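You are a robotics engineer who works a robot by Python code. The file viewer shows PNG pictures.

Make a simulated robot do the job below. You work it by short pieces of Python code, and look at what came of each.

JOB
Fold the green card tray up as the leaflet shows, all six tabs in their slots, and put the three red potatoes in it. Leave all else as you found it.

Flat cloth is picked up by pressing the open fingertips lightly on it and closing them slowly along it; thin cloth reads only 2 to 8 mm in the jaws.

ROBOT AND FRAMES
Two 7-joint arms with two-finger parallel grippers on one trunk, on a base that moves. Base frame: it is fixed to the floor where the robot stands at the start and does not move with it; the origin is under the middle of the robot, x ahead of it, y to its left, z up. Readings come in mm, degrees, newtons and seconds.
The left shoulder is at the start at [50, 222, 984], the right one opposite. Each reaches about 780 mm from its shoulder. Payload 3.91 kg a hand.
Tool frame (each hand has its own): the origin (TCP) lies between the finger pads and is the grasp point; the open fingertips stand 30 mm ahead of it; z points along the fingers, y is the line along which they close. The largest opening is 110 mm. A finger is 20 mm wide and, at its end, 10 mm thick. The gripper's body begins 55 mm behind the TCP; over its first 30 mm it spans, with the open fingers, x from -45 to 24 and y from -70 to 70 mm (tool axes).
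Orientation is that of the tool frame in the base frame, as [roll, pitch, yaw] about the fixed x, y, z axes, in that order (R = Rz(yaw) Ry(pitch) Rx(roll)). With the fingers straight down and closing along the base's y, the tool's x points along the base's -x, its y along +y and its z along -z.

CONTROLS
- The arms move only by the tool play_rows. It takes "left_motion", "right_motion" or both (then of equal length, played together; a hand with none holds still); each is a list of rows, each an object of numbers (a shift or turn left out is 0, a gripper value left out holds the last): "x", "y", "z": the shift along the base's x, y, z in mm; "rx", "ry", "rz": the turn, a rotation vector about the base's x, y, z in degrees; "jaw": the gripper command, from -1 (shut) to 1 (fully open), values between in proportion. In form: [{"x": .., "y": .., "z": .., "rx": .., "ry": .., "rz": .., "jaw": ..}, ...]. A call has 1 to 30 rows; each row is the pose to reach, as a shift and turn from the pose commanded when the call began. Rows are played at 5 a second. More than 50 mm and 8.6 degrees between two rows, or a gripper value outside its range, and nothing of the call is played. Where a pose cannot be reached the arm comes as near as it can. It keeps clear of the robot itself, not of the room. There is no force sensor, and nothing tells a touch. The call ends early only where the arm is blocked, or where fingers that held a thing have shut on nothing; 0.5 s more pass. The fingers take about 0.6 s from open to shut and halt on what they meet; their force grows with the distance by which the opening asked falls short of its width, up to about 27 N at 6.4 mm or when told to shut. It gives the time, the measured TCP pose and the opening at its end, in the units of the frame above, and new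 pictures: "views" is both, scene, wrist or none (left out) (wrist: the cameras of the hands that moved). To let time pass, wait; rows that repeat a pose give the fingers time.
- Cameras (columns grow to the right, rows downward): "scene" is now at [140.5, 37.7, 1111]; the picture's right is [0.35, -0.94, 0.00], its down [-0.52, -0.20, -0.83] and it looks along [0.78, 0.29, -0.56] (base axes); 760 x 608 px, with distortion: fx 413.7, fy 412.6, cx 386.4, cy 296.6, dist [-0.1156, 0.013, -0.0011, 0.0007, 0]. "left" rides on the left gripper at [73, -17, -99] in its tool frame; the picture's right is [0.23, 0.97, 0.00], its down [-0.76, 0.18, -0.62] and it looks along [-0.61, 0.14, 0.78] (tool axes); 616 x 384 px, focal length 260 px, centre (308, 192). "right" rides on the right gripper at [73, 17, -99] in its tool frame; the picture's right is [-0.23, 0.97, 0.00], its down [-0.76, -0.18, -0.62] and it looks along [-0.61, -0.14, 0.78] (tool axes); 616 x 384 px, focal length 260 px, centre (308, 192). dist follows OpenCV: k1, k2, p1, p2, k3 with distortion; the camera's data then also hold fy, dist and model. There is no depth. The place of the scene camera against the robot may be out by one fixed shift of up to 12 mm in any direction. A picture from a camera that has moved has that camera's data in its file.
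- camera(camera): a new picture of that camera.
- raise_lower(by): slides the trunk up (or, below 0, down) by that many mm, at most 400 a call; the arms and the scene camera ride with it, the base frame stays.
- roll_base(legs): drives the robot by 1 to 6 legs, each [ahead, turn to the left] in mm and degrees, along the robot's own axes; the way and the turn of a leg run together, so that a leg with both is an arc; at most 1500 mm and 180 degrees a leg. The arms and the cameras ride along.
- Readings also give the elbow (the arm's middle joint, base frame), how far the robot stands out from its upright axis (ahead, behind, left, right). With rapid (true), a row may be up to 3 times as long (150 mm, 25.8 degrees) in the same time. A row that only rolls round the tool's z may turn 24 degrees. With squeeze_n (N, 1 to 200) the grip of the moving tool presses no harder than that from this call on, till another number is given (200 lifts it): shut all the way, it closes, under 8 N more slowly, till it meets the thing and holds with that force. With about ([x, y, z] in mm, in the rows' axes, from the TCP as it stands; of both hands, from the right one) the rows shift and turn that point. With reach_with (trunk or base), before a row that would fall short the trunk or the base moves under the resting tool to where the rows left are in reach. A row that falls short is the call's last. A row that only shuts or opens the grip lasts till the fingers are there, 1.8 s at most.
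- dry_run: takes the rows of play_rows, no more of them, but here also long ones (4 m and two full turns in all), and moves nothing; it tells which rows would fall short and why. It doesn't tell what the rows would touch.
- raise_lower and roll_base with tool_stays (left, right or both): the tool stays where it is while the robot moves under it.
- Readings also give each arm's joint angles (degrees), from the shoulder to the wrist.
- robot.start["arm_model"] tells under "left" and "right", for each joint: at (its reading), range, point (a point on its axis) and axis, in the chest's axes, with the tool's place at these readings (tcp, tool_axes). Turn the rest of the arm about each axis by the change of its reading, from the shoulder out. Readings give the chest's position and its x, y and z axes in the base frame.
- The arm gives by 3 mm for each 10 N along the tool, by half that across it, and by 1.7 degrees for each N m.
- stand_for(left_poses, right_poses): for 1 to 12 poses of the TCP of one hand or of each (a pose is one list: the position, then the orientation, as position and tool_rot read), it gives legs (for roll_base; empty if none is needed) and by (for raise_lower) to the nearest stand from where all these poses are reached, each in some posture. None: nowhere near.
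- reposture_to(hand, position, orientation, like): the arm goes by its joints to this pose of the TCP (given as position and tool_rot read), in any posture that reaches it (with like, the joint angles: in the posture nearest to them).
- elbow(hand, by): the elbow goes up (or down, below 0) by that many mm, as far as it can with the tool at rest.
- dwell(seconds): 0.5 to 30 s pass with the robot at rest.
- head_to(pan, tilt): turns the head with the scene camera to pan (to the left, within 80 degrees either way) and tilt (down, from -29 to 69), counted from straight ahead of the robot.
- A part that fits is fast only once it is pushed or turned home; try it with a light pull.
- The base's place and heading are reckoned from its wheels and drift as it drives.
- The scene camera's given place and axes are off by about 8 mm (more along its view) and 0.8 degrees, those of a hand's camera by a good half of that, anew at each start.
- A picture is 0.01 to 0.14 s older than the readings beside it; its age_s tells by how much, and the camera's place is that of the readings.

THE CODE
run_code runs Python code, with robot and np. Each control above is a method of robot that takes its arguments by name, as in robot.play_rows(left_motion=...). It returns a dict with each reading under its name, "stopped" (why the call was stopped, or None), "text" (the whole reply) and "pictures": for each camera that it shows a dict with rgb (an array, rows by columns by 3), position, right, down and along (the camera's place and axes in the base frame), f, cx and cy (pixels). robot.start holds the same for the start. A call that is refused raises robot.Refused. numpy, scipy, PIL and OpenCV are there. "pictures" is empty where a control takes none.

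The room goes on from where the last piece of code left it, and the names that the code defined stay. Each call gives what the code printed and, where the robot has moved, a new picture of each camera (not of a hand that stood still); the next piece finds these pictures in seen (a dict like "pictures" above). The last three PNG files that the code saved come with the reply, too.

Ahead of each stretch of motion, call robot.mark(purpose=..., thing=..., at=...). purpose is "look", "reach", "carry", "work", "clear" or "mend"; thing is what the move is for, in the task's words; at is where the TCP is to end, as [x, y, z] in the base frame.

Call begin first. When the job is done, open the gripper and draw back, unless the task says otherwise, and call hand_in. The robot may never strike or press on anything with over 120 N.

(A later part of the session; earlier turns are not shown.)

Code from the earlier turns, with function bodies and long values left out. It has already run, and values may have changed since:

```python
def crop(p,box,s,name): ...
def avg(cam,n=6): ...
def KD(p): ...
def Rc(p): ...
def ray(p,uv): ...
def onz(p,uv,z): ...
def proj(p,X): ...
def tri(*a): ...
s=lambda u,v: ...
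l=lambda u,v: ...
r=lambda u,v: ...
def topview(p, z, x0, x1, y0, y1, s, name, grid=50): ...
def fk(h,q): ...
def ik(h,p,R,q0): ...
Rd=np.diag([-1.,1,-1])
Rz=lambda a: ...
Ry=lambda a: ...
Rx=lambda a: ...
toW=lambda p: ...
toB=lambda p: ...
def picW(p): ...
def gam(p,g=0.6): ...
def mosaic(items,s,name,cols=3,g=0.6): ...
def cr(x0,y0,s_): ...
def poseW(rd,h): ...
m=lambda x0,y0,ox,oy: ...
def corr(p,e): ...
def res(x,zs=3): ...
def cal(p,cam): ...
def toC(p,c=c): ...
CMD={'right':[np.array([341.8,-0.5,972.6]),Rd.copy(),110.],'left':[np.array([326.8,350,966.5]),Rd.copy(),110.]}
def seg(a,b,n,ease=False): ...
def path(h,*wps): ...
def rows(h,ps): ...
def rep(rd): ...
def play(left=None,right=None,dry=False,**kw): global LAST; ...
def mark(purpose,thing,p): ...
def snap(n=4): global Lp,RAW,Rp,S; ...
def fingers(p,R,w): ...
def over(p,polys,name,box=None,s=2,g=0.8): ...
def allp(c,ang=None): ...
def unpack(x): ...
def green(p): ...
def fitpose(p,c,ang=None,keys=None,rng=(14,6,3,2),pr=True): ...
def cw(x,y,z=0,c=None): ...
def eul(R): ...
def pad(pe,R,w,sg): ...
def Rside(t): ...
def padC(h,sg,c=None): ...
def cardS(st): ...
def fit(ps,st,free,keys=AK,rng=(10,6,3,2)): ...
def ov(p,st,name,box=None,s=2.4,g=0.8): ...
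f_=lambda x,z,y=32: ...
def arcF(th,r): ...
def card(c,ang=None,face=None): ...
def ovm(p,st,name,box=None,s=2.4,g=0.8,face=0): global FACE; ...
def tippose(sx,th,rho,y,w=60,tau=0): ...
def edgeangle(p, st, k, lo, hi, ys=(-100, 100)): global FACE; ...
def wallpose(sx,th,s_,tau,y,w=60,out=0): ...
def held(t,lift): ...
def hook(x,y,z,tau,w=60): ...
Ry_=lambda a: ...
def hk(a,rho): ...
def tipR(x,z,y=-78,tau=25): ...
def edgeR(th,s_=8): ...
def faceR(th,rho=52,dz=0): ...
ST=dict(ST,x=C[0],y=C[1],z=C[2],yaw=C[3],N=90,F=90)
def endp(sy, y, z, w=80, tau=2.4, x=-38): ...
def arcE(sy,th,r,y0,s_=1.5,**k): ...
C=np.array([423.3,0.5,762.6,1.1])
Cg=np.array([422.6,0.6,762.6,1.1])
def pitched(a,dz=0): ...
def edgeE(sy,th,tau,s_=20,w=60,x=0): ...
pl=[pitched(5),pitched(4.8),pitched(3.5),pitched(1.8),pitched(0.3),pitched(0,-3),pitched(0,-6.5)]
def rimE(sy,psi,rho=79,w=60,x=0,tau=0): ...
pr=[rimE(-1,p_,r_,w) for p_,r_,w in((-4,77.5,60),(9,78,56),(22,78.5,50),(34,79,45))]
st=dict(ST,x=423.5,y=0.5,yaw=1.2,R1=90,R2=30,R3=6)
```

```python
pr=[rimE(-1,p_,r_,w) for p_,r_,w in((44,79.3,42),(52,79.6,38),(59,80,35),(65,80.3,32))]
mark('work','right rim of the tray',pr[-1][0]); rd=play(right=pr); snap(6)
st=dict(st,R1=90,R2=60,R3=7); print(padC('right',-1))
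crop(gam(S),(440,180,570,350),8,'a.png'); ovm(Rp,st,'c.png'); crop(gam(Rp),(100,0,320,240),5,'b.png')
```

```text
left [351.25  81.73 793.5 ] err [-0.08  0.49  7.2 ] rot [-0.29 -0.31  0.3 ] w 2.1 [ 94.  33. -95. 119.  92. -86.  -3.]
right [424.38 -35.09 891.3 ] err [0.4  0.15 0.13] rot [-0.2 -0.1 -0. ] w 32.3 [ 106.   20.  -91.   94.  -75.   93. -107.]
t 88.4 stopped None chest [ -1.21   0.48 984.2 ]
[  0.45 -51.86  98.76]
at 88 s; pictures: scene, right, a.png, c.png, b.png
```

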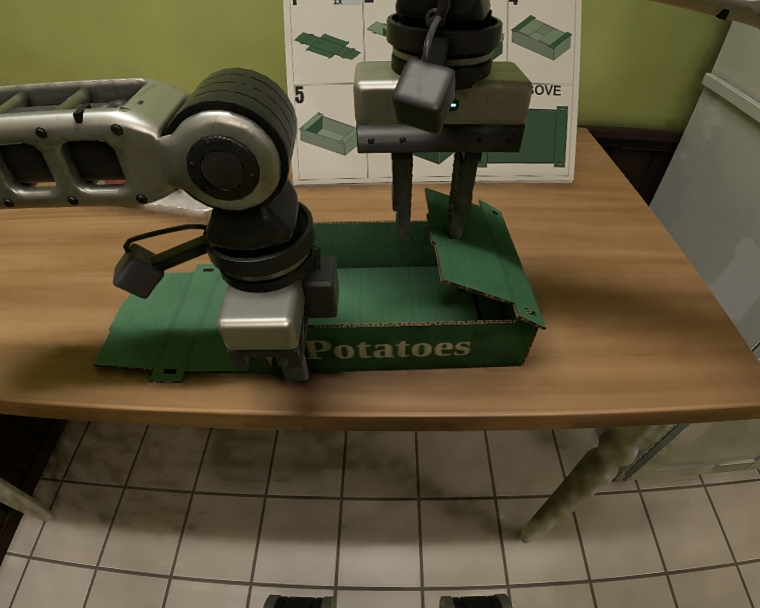

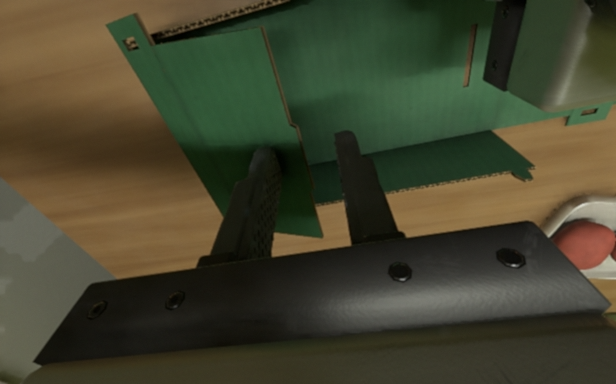

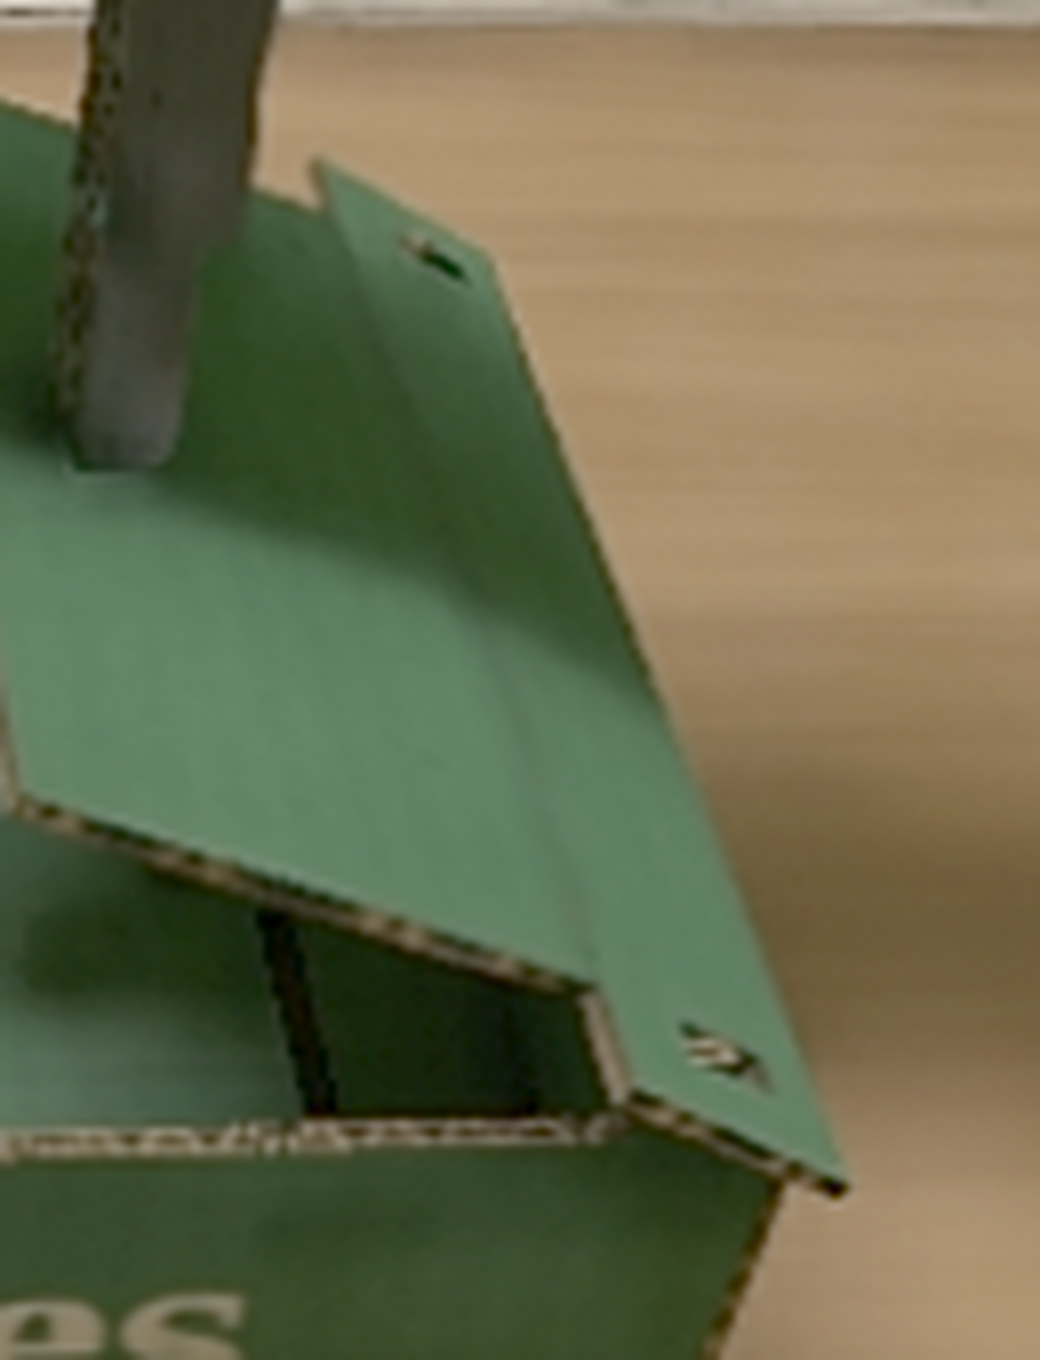

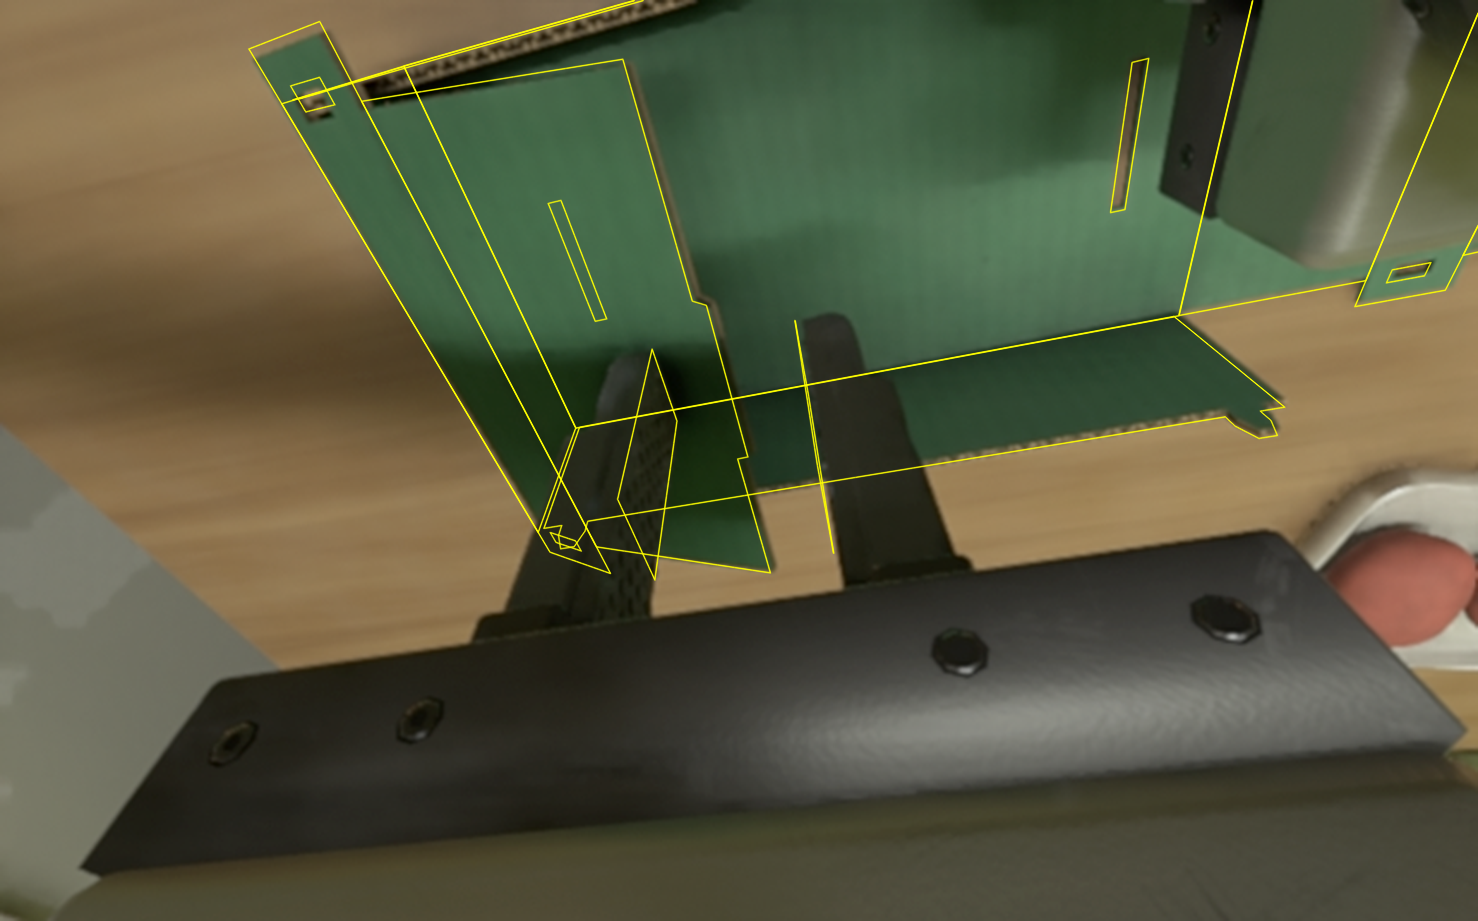

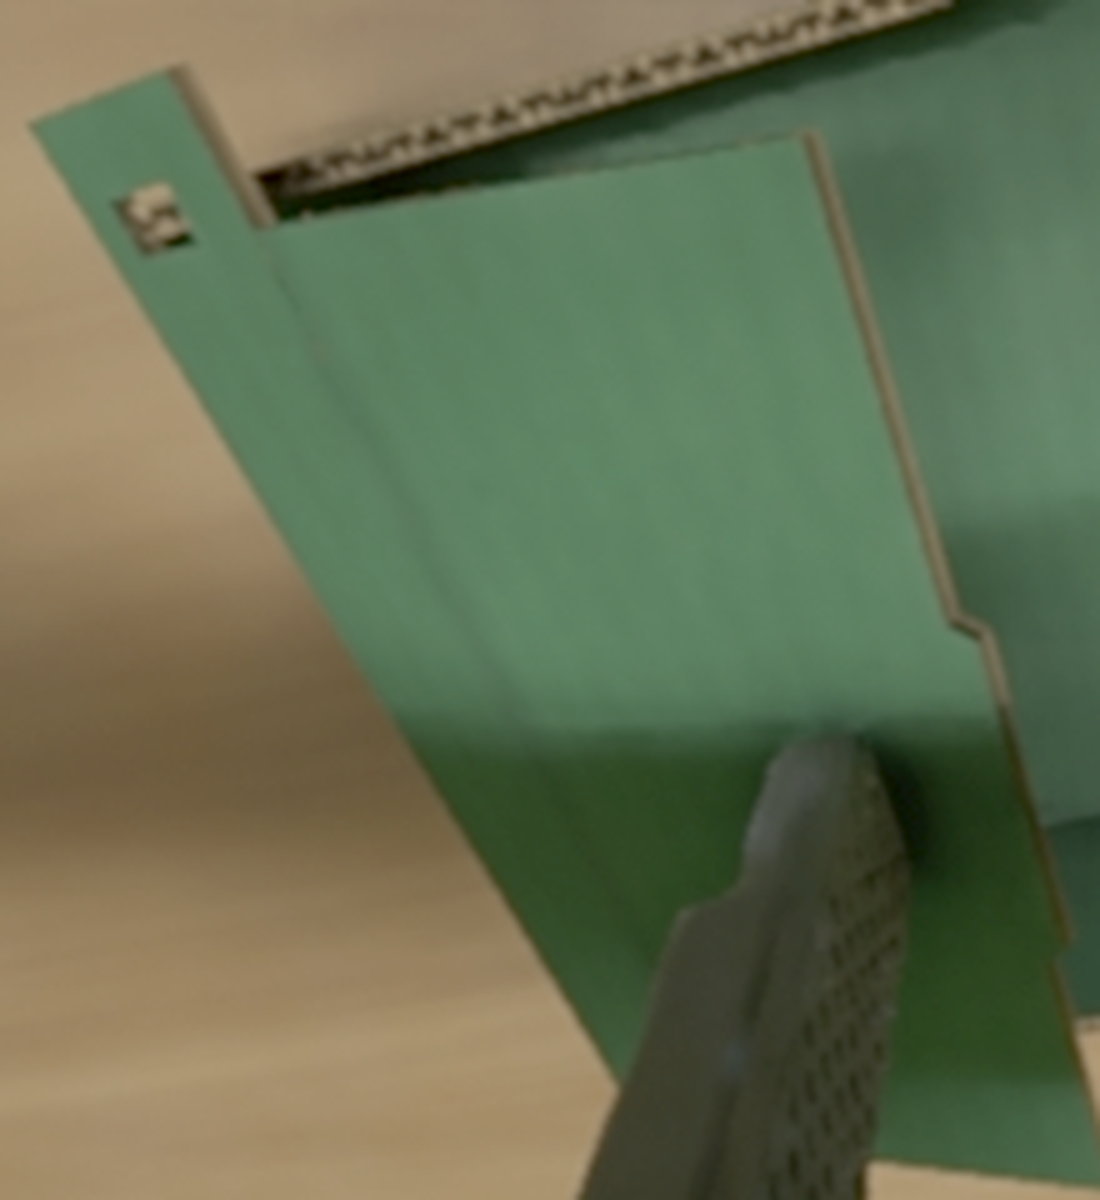

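```python
pr=[rimE(-1,p_,r_,w) for p_,r_,w in((71,80.6,28),(77,81,24),(83,81.3,20),(88,81.5,16))]
mark('work','right rim of the tray',pr[-1][0]); rd=play(right=pr); snap(6)
st=dict(st,R1=90,R2=83,R3=7); print(padC('right',-1))
crop(gam(S),(440,190,570,350),8,'a.png'); ovm(Rp,st,'c.png')
```

```text
left [351.22  81.64 793.5 ] err [-0.12  0.39  7.2 ] rot [-0.29 -0.31  0.3 ] w 2.1 [ 94.  33. -95. 119.  92. -86.  -3.]
right [424.49 -32.12 859.3 ] err [ 0.52  1.97 -0.89] rot [ 0.2 -0.1  0.1] w 15.9 [ 102.   20.  -93.   95.  -78.   90. -106.]
t 89.5 stopped None chest [ -1.21   0.48 984.2 ]
[  0.62 -40.48  66.67]
at 90 s; pictures: scene, right, a.png, c.png
```

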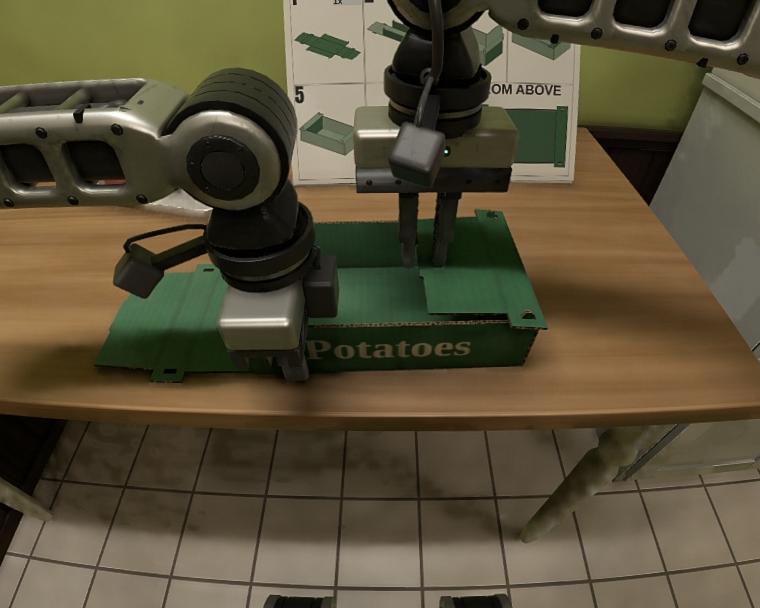

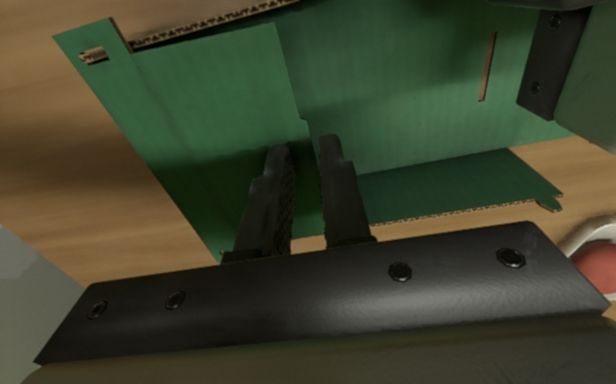

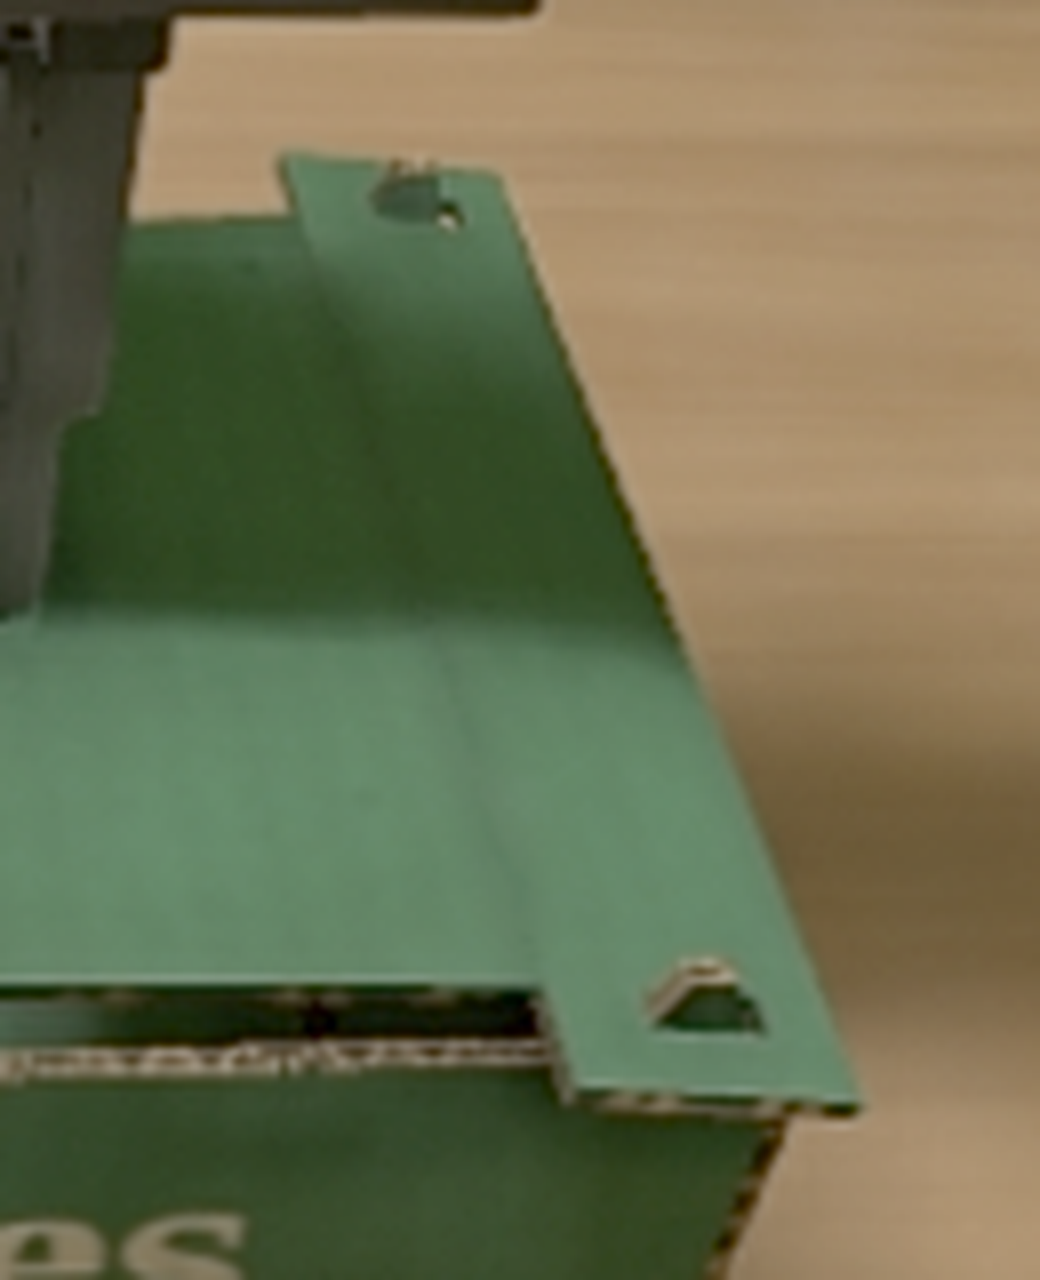

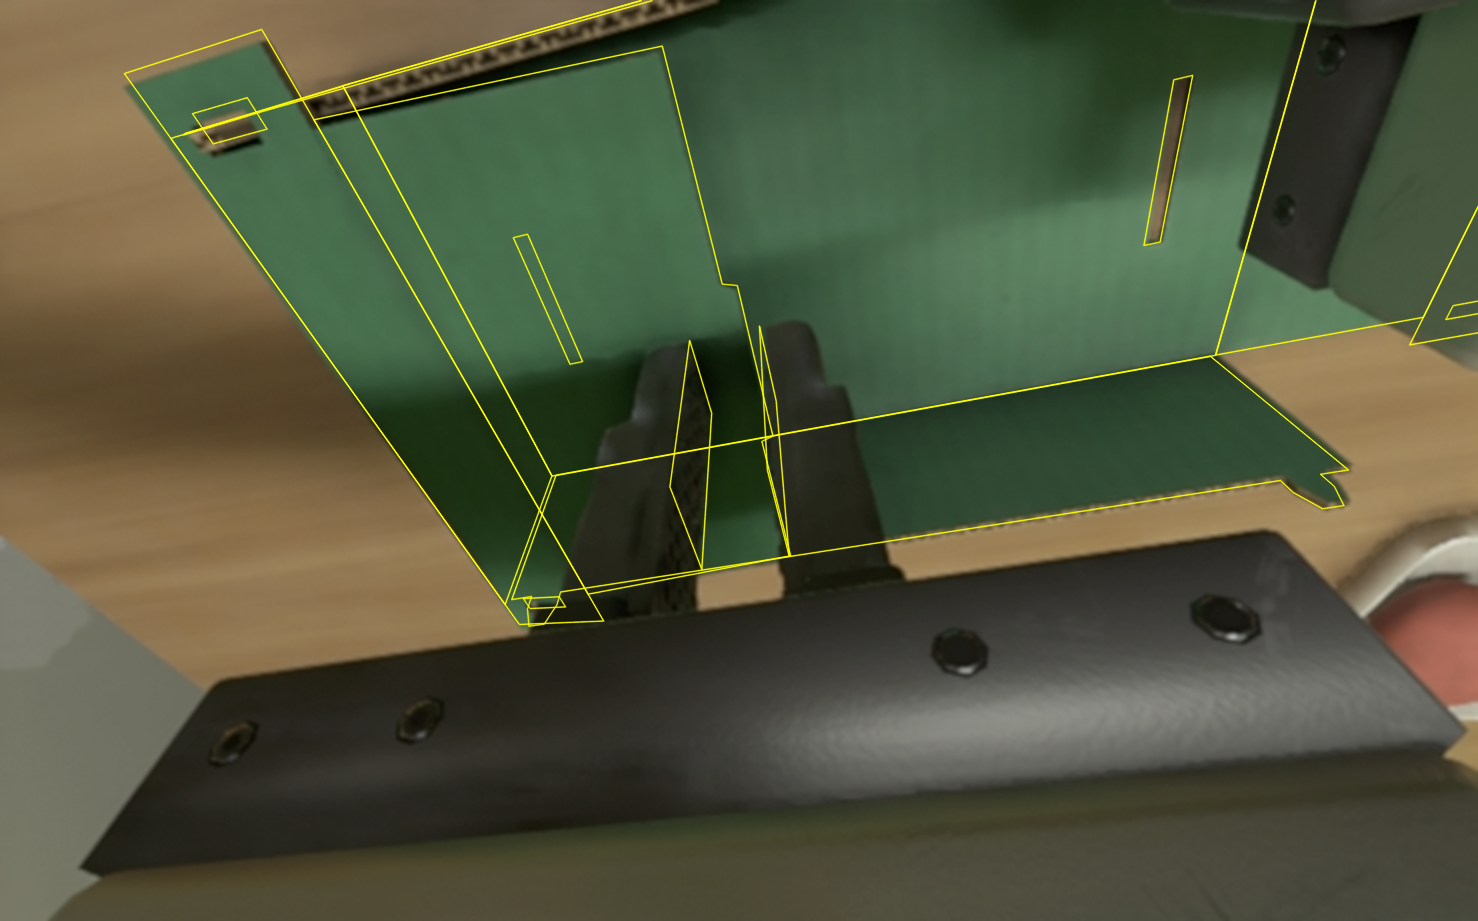

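```python
def flapE(sy,ph,d=42.5,lean=0,rise=0,w=0,x=0):
    t=np.radians(ph); l_=np.radians(lean)
    cy=93.8-d*np.cos(t)-1.25*np.sin(t); cz=63.5+rise-d*np.sin(t)+1.25*np.cos(t)
    return endp(sy,cy-9.3*np.cos(l_),cz-9.3*np.sin(l_),w,-lean,x)
pr=[flapE(-1,5,w=8),flapE(-1,16,w=0),flapE(-1,29,42.5,1),flapE(-1,42,42.8,4),flapE(-1,55,43,7),flapE(-1,66,43.2,10),flapE(-1,74,43.2,12,0.3),flapE(-1,80,43.2,13,1.6),flapE(-1,86,43.2,14,2.6)]
mark('work','right inner flap of the tray',pr[-1][0]); rd=play(right=pr); snap(6)
st=dict(st,x=424.3,R1=90,R2=84,R3=89); print(padC('right',-1))
crop(gam(S),(420,190,570,370),7,'a.png'); ovm(Rp,st,'c.png'); crop(gam(Rp,0.5),(60,0,380,260),4.5,'b.png')
```

```text
left [351.18  81.55 793.4 ] err [-0.16  0.3   7.1 ] rot [-0.2 -0.2  0.1] w 2.1 [ 94.  33. -95. 119.  92. -86.  -3.]
right [425.31 -72.67 810.3 ] err [ 0.61  0.07 -2.25] rot [0.39 0.31 0.2 ] w 0.2 [ 101.   18. -102.   96.  -83.   94. -106.]
t 91.6 stopped None chest [ -1.12   0.44 984.4 ]
[  0.48 -80.35  18.57]
at 92 s; pictures: scene, right, a.png, c.png, b.png
```

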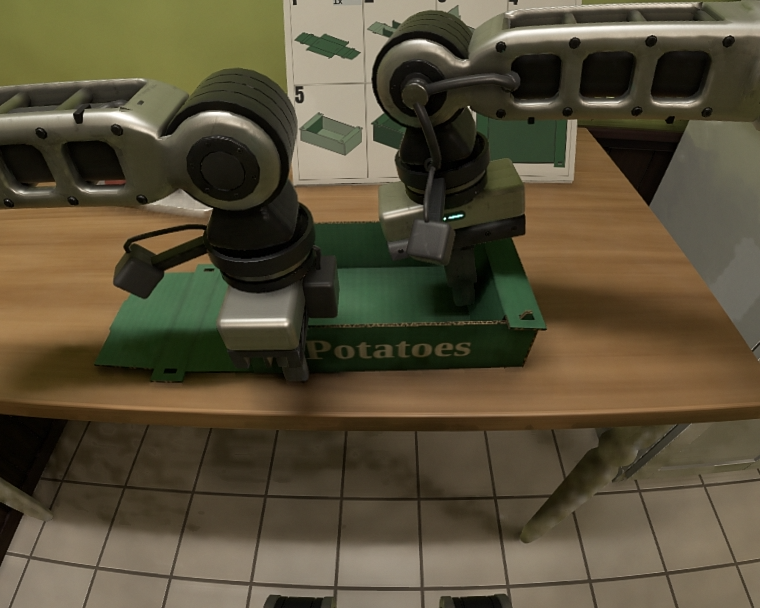

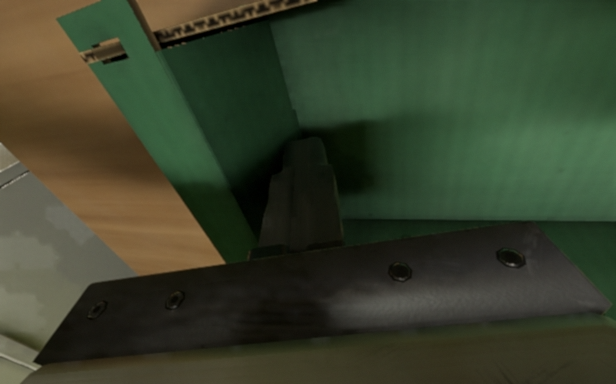

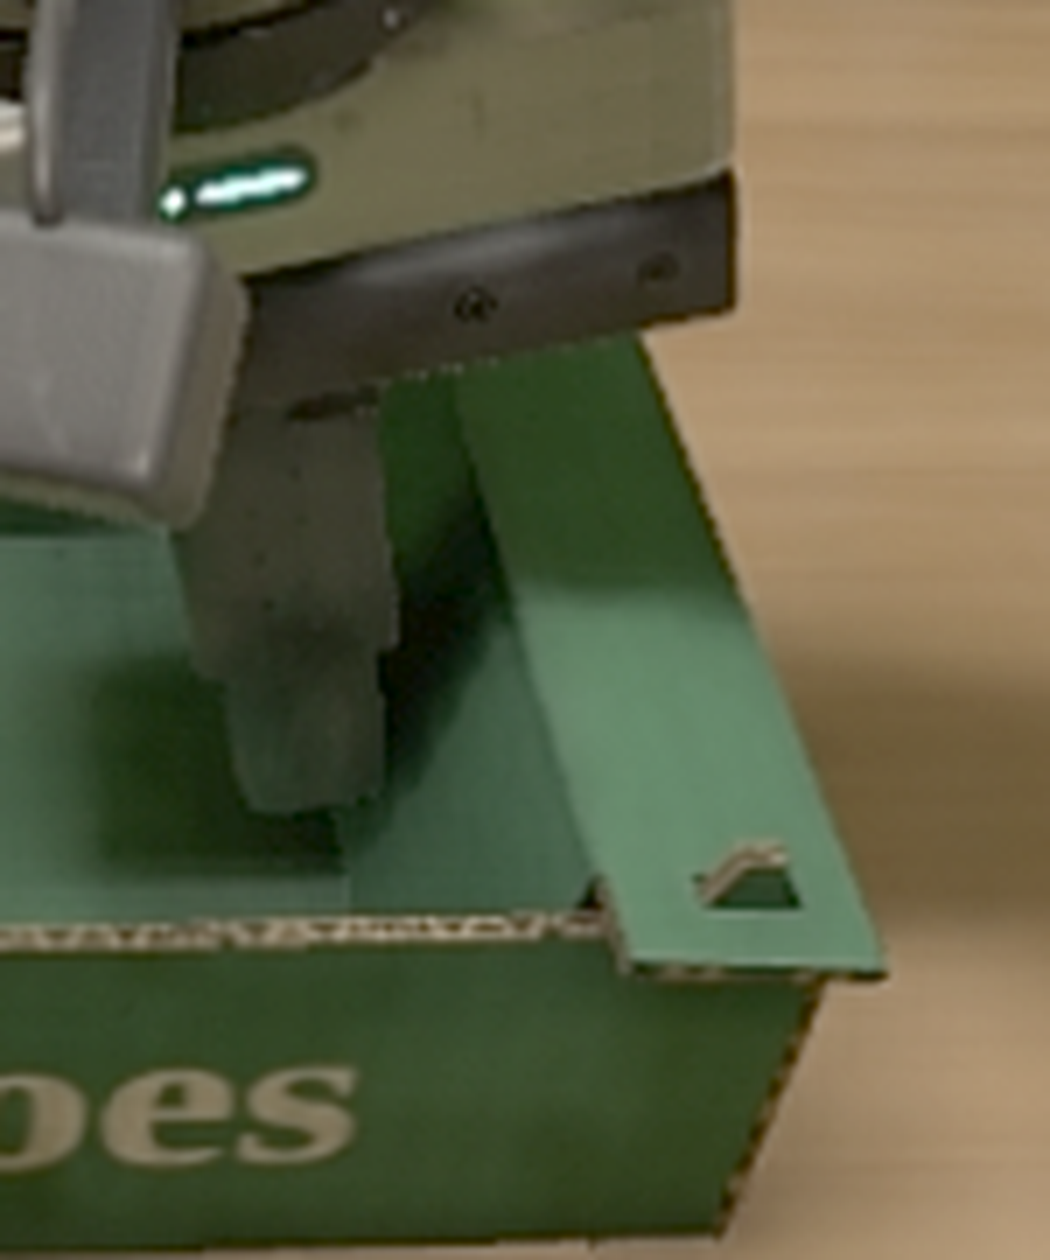

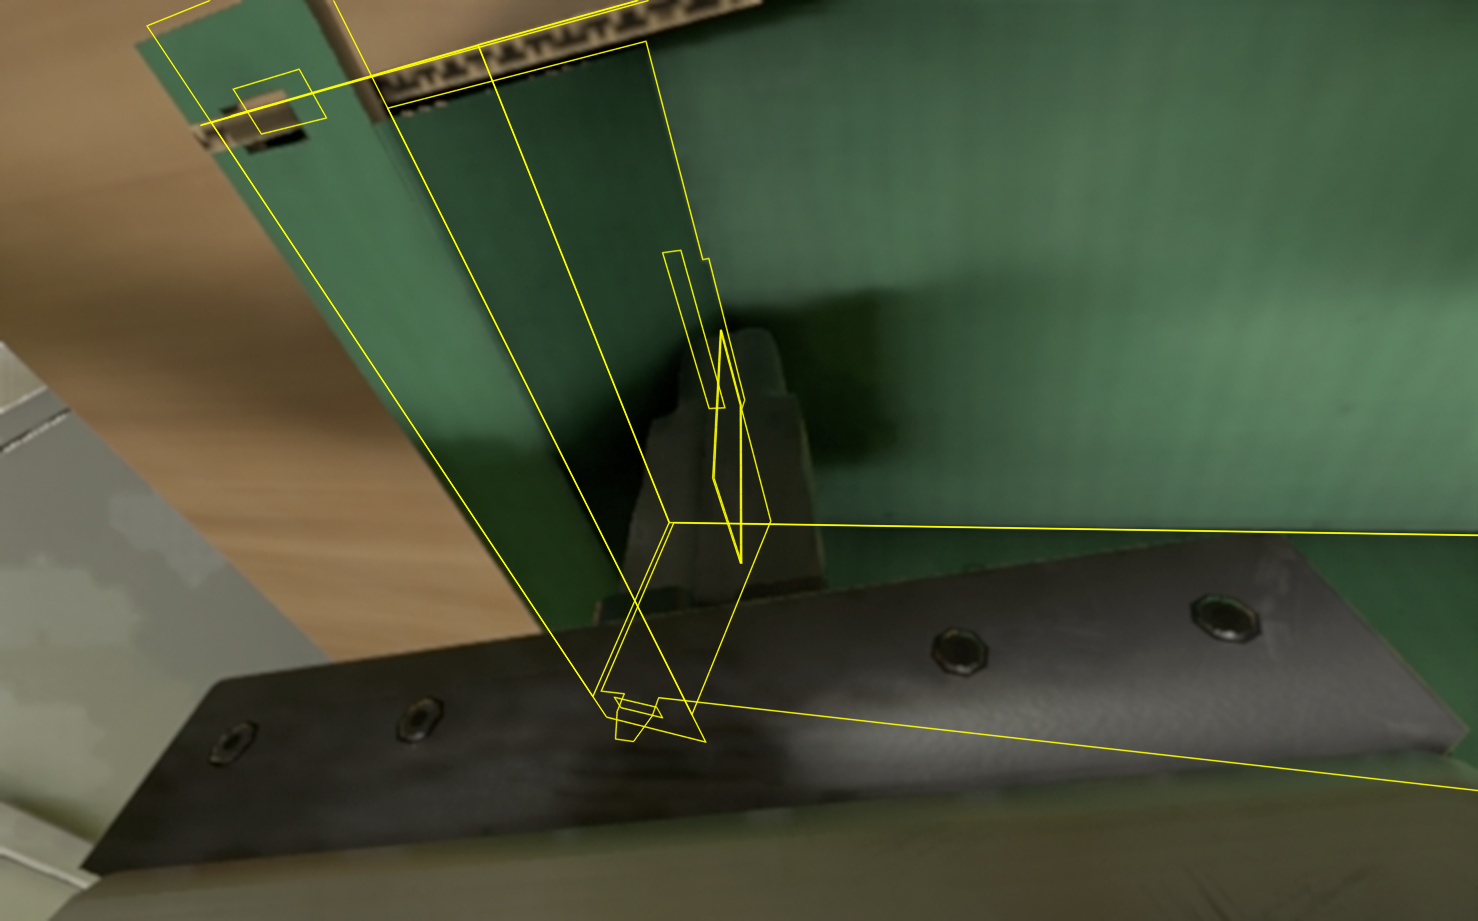

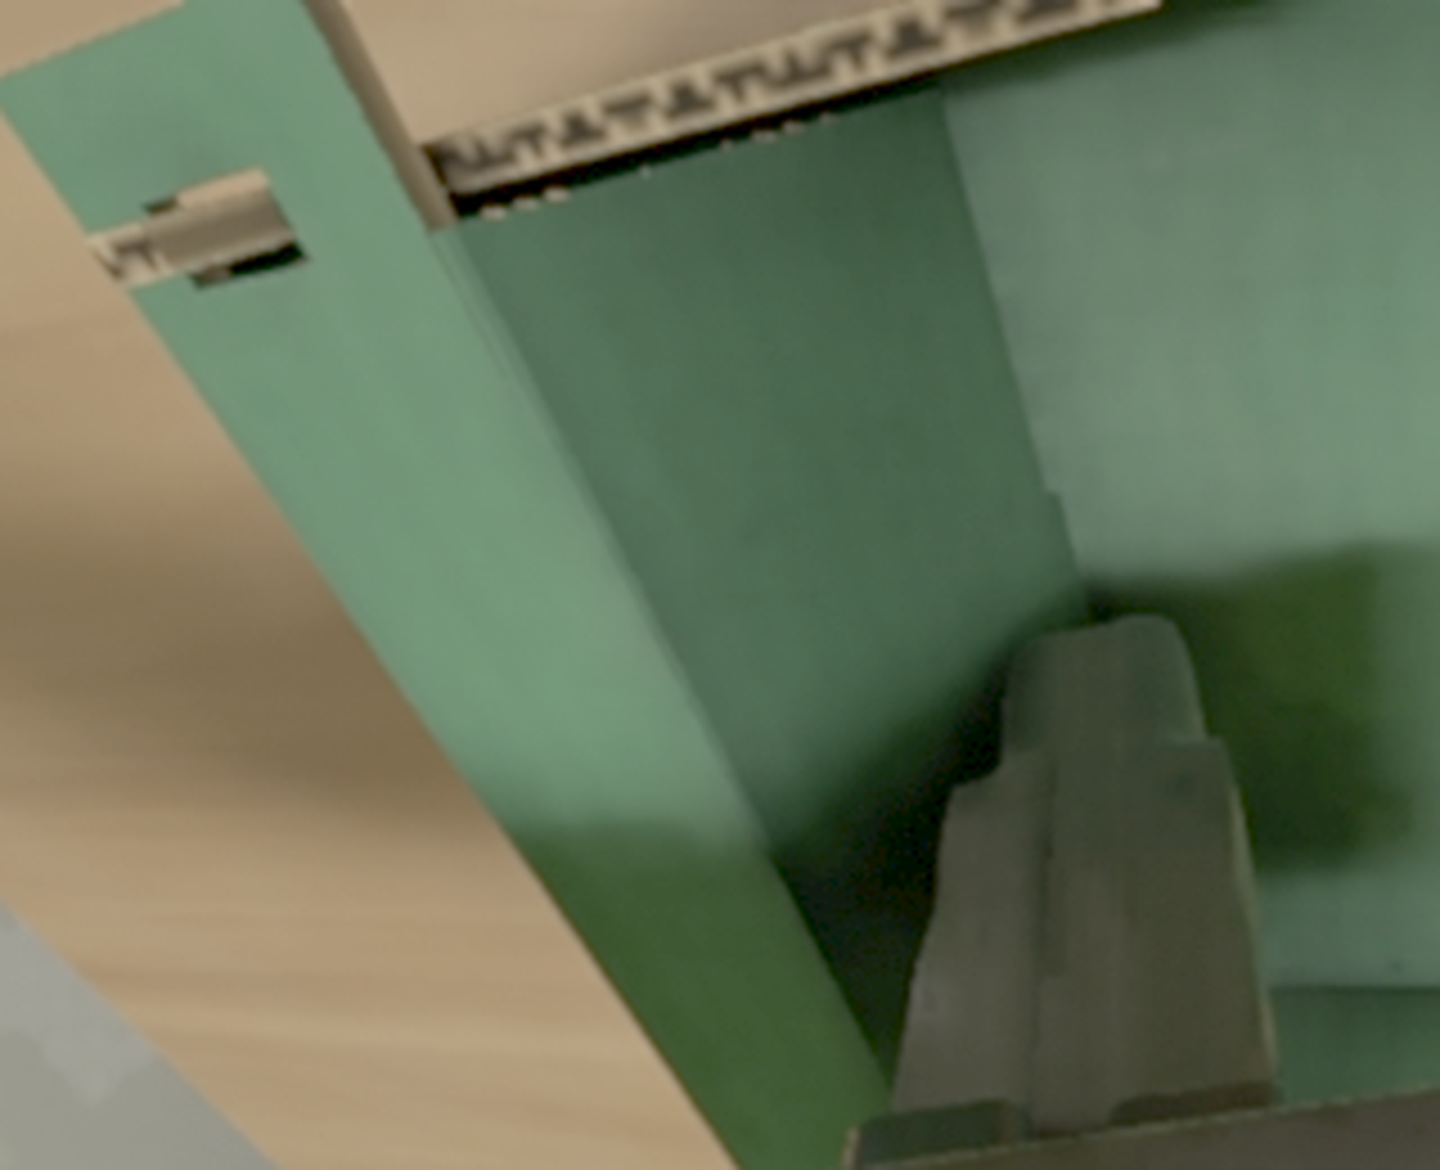

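```python
pr=[flapE(-1,89.5,43.2,14,2.4),flapE(-1,92,43.2,14,1.6),flapE(-1,93.3,43.2,14,0),flapE(-1,93.6,43.2,14,-1.5)]
mark('work','right inner flap of the tray',pr[-1][0]); rd=play(right=pr); snap(6)
st=dict(st,x=424.3,R1=90,R2=90,R3=91); print(padC('right',-1))
crop(gam(S),(420,190,570,370),7,'a.png'); ovm(Rp,st,'c.png'); crop(gam(Rp,0.5),(60,0,380,260),4.5,'b.png')
```

```text
left [351.24  81.42 793.4 ] err [-0.1   0.17  7.1 ] rot [-0.2 -0.2  0. ] w 2.1 [ 94.  33. -95. 119.  92. -86.  -3.]
right [426.06 -77.59 807.2 ] err [ 1.24  0.88 -1.07] rot [-0.   0.1  0.2] w 0.2 [ 101.   19. -102.   96.  -84.   94. -106.]
t 92.9 stopped None chest [ -1.21   0.48 984.5 ]
[  1.23 -85.48  15.52]
at 93 s; pictures: scene, right, a.png, c.png, b.png
```

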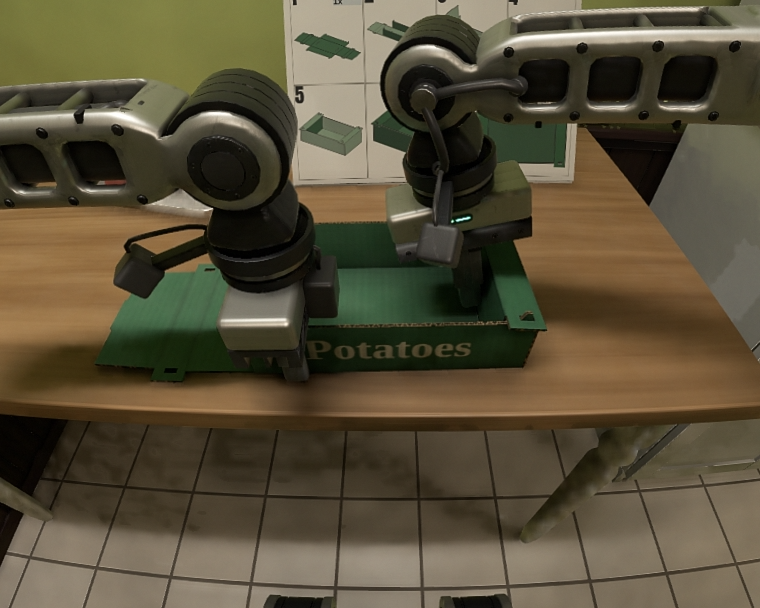

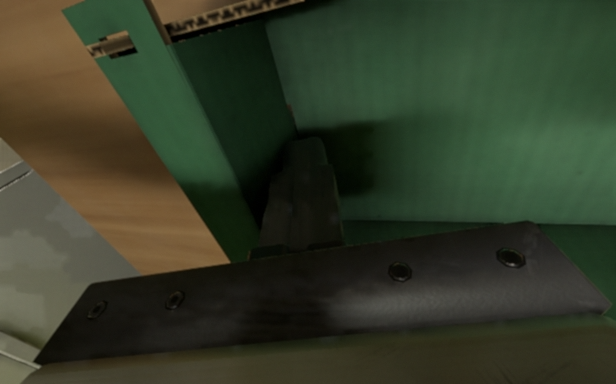

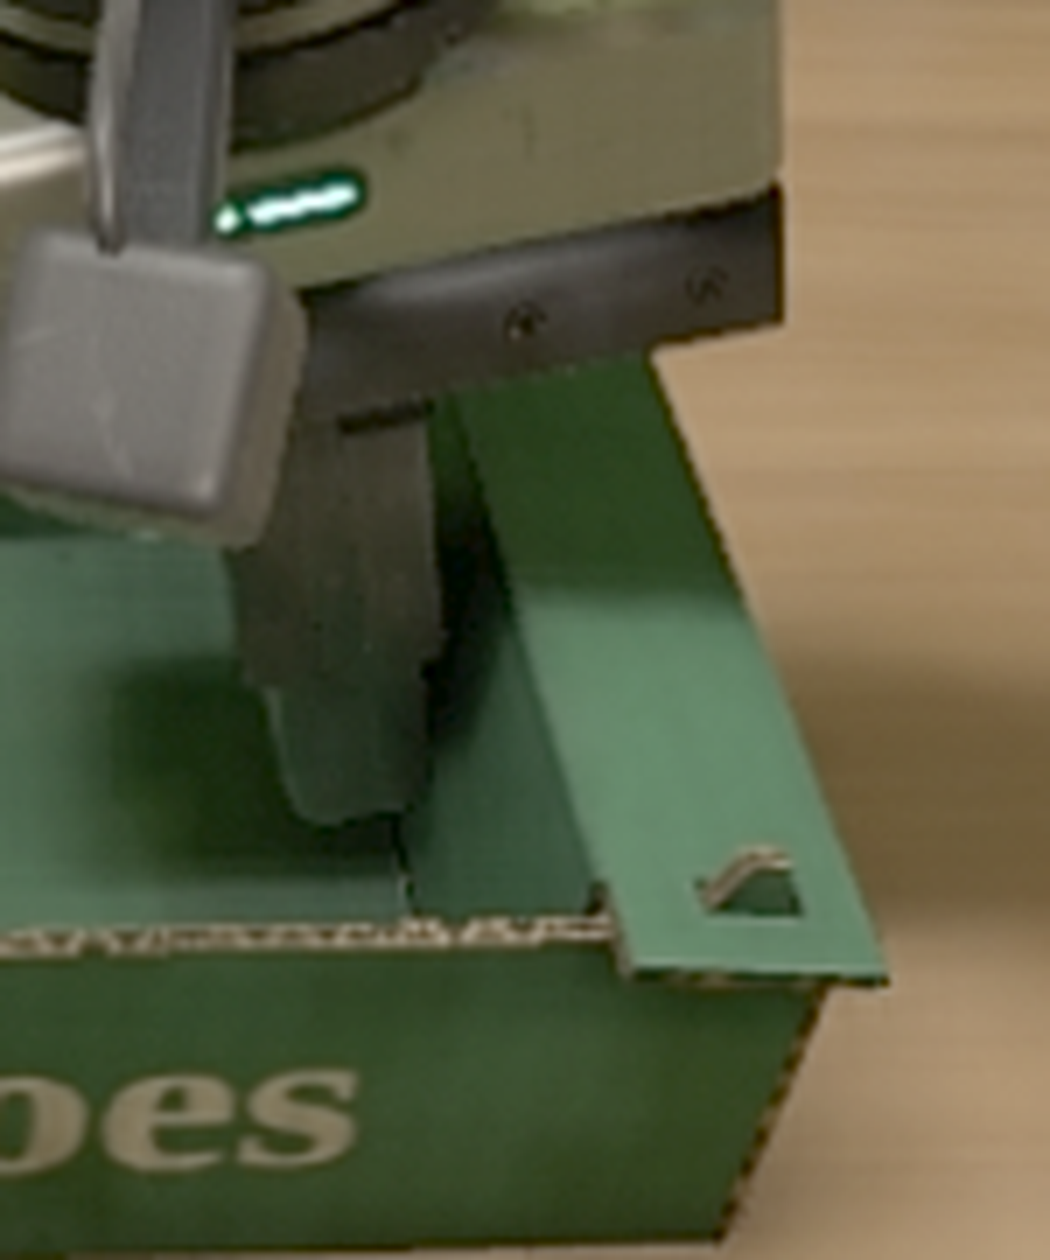

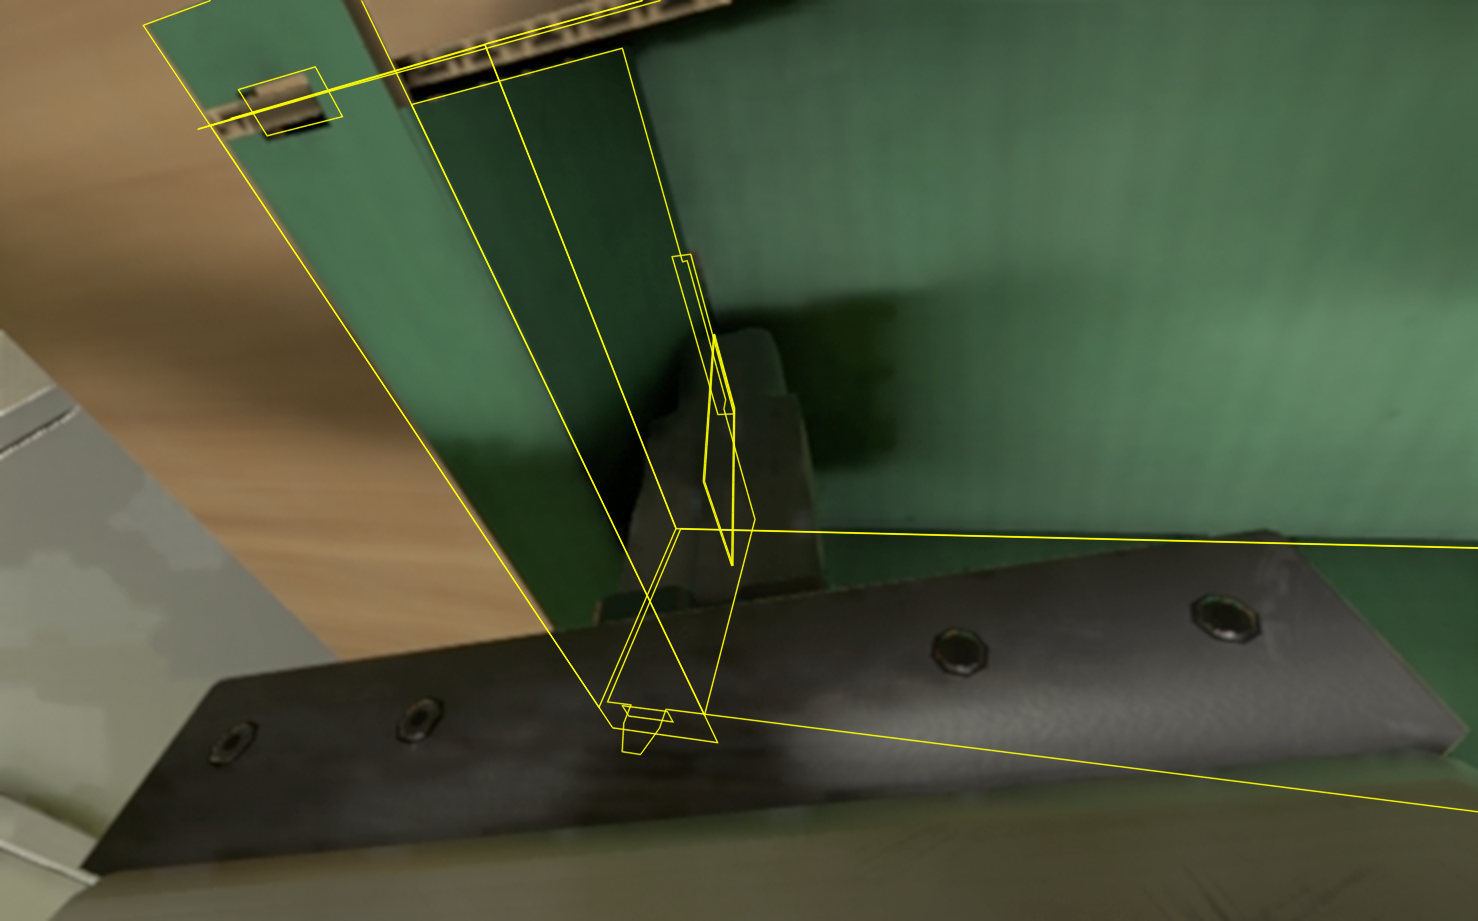

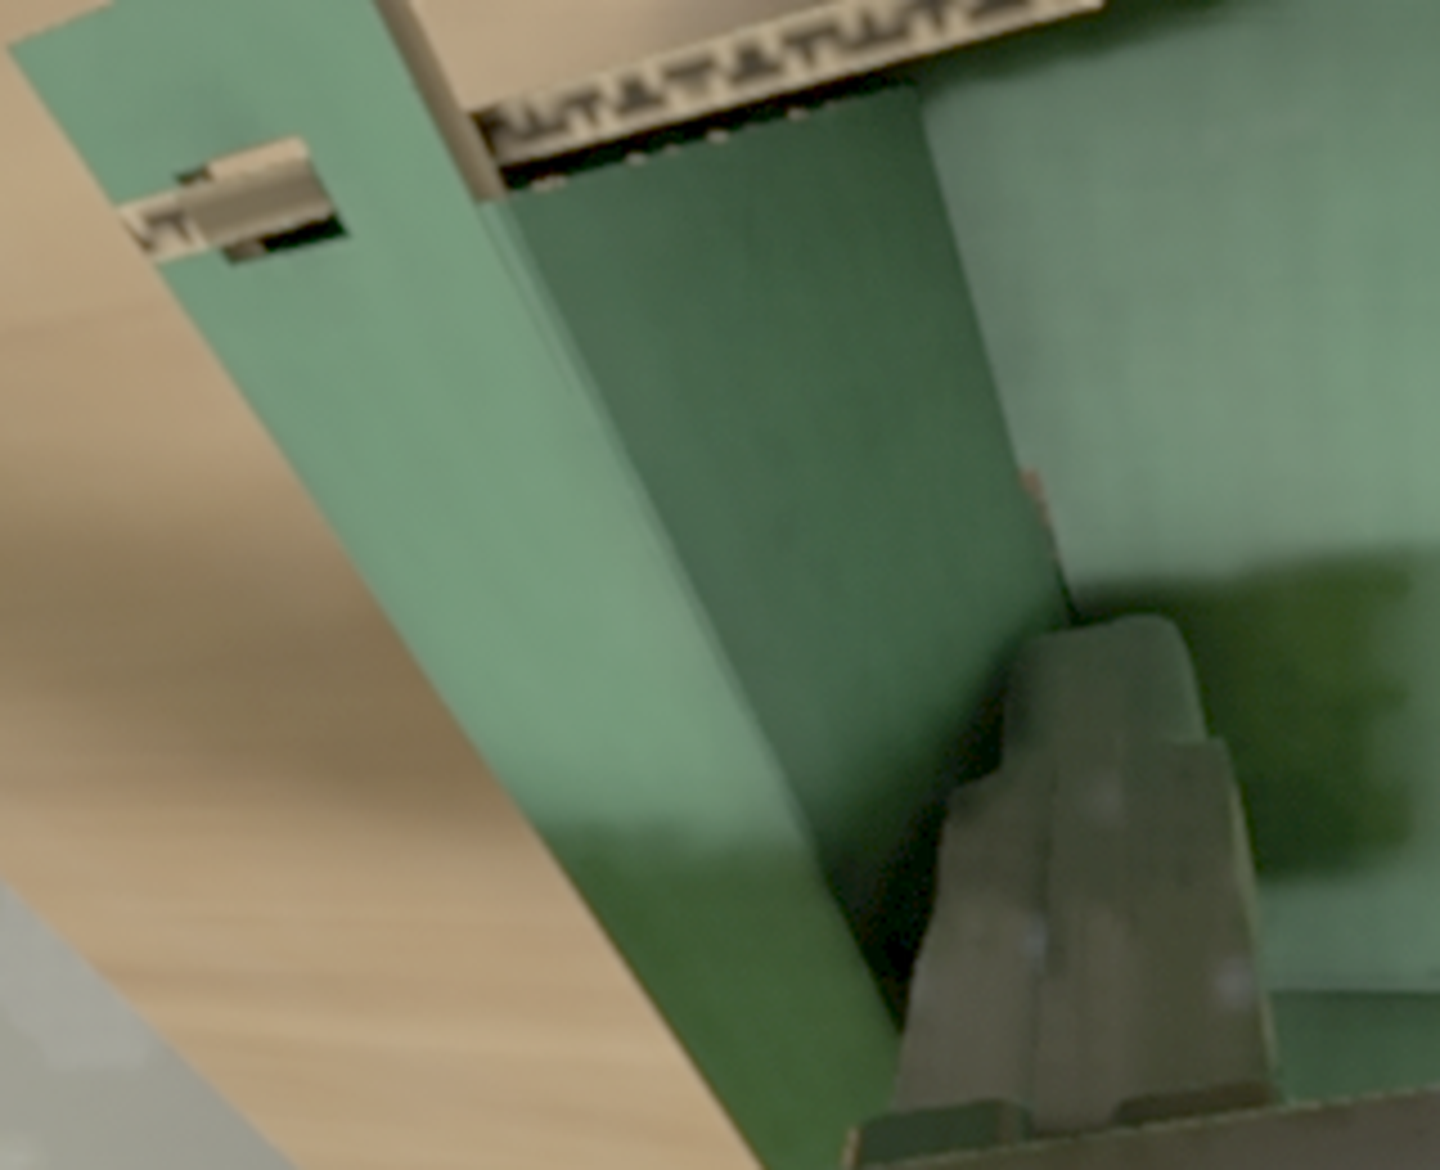

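```python
crop(gam(S),(490,295,555,345),20,'a.png')
Ct=np.array([424.3,0.5,762.6,1.2]); ss=cr(420,190,7); rr=cr(60,0,4.5)
for n,a,b in(('ear outer',(886,972),(8,47)),('in1',(607,886),(478,205)),('slot near in',(708,912),(305,138)),('tabtip',(770,857),(172,222)),('slot end',(401,873),(1035,470))):
    X,e=tri((S,ss(*a)),(Rp,rr(*b))); print(n,toC(X,Ct),np.round(e,1))
crop(gam(Rp,0.45),(270,85,320,145),20,'b.png')
```

```text
ear outer [ -79.9  -125.13   63.3 ] [0.9 0.9]
in1 [-66.43 -95.44  64.5 ] [0.4 0.4]
slot near in [ -71.51 -105.77   64.68] [1. 1.]
tabtip [ -69.24 -112.07   71.14] [1.2 1.2]
slot end [-32.88 -81.2   28.6 ] [2. 2.]
at 93 s; pictures: a.png, b.png
```

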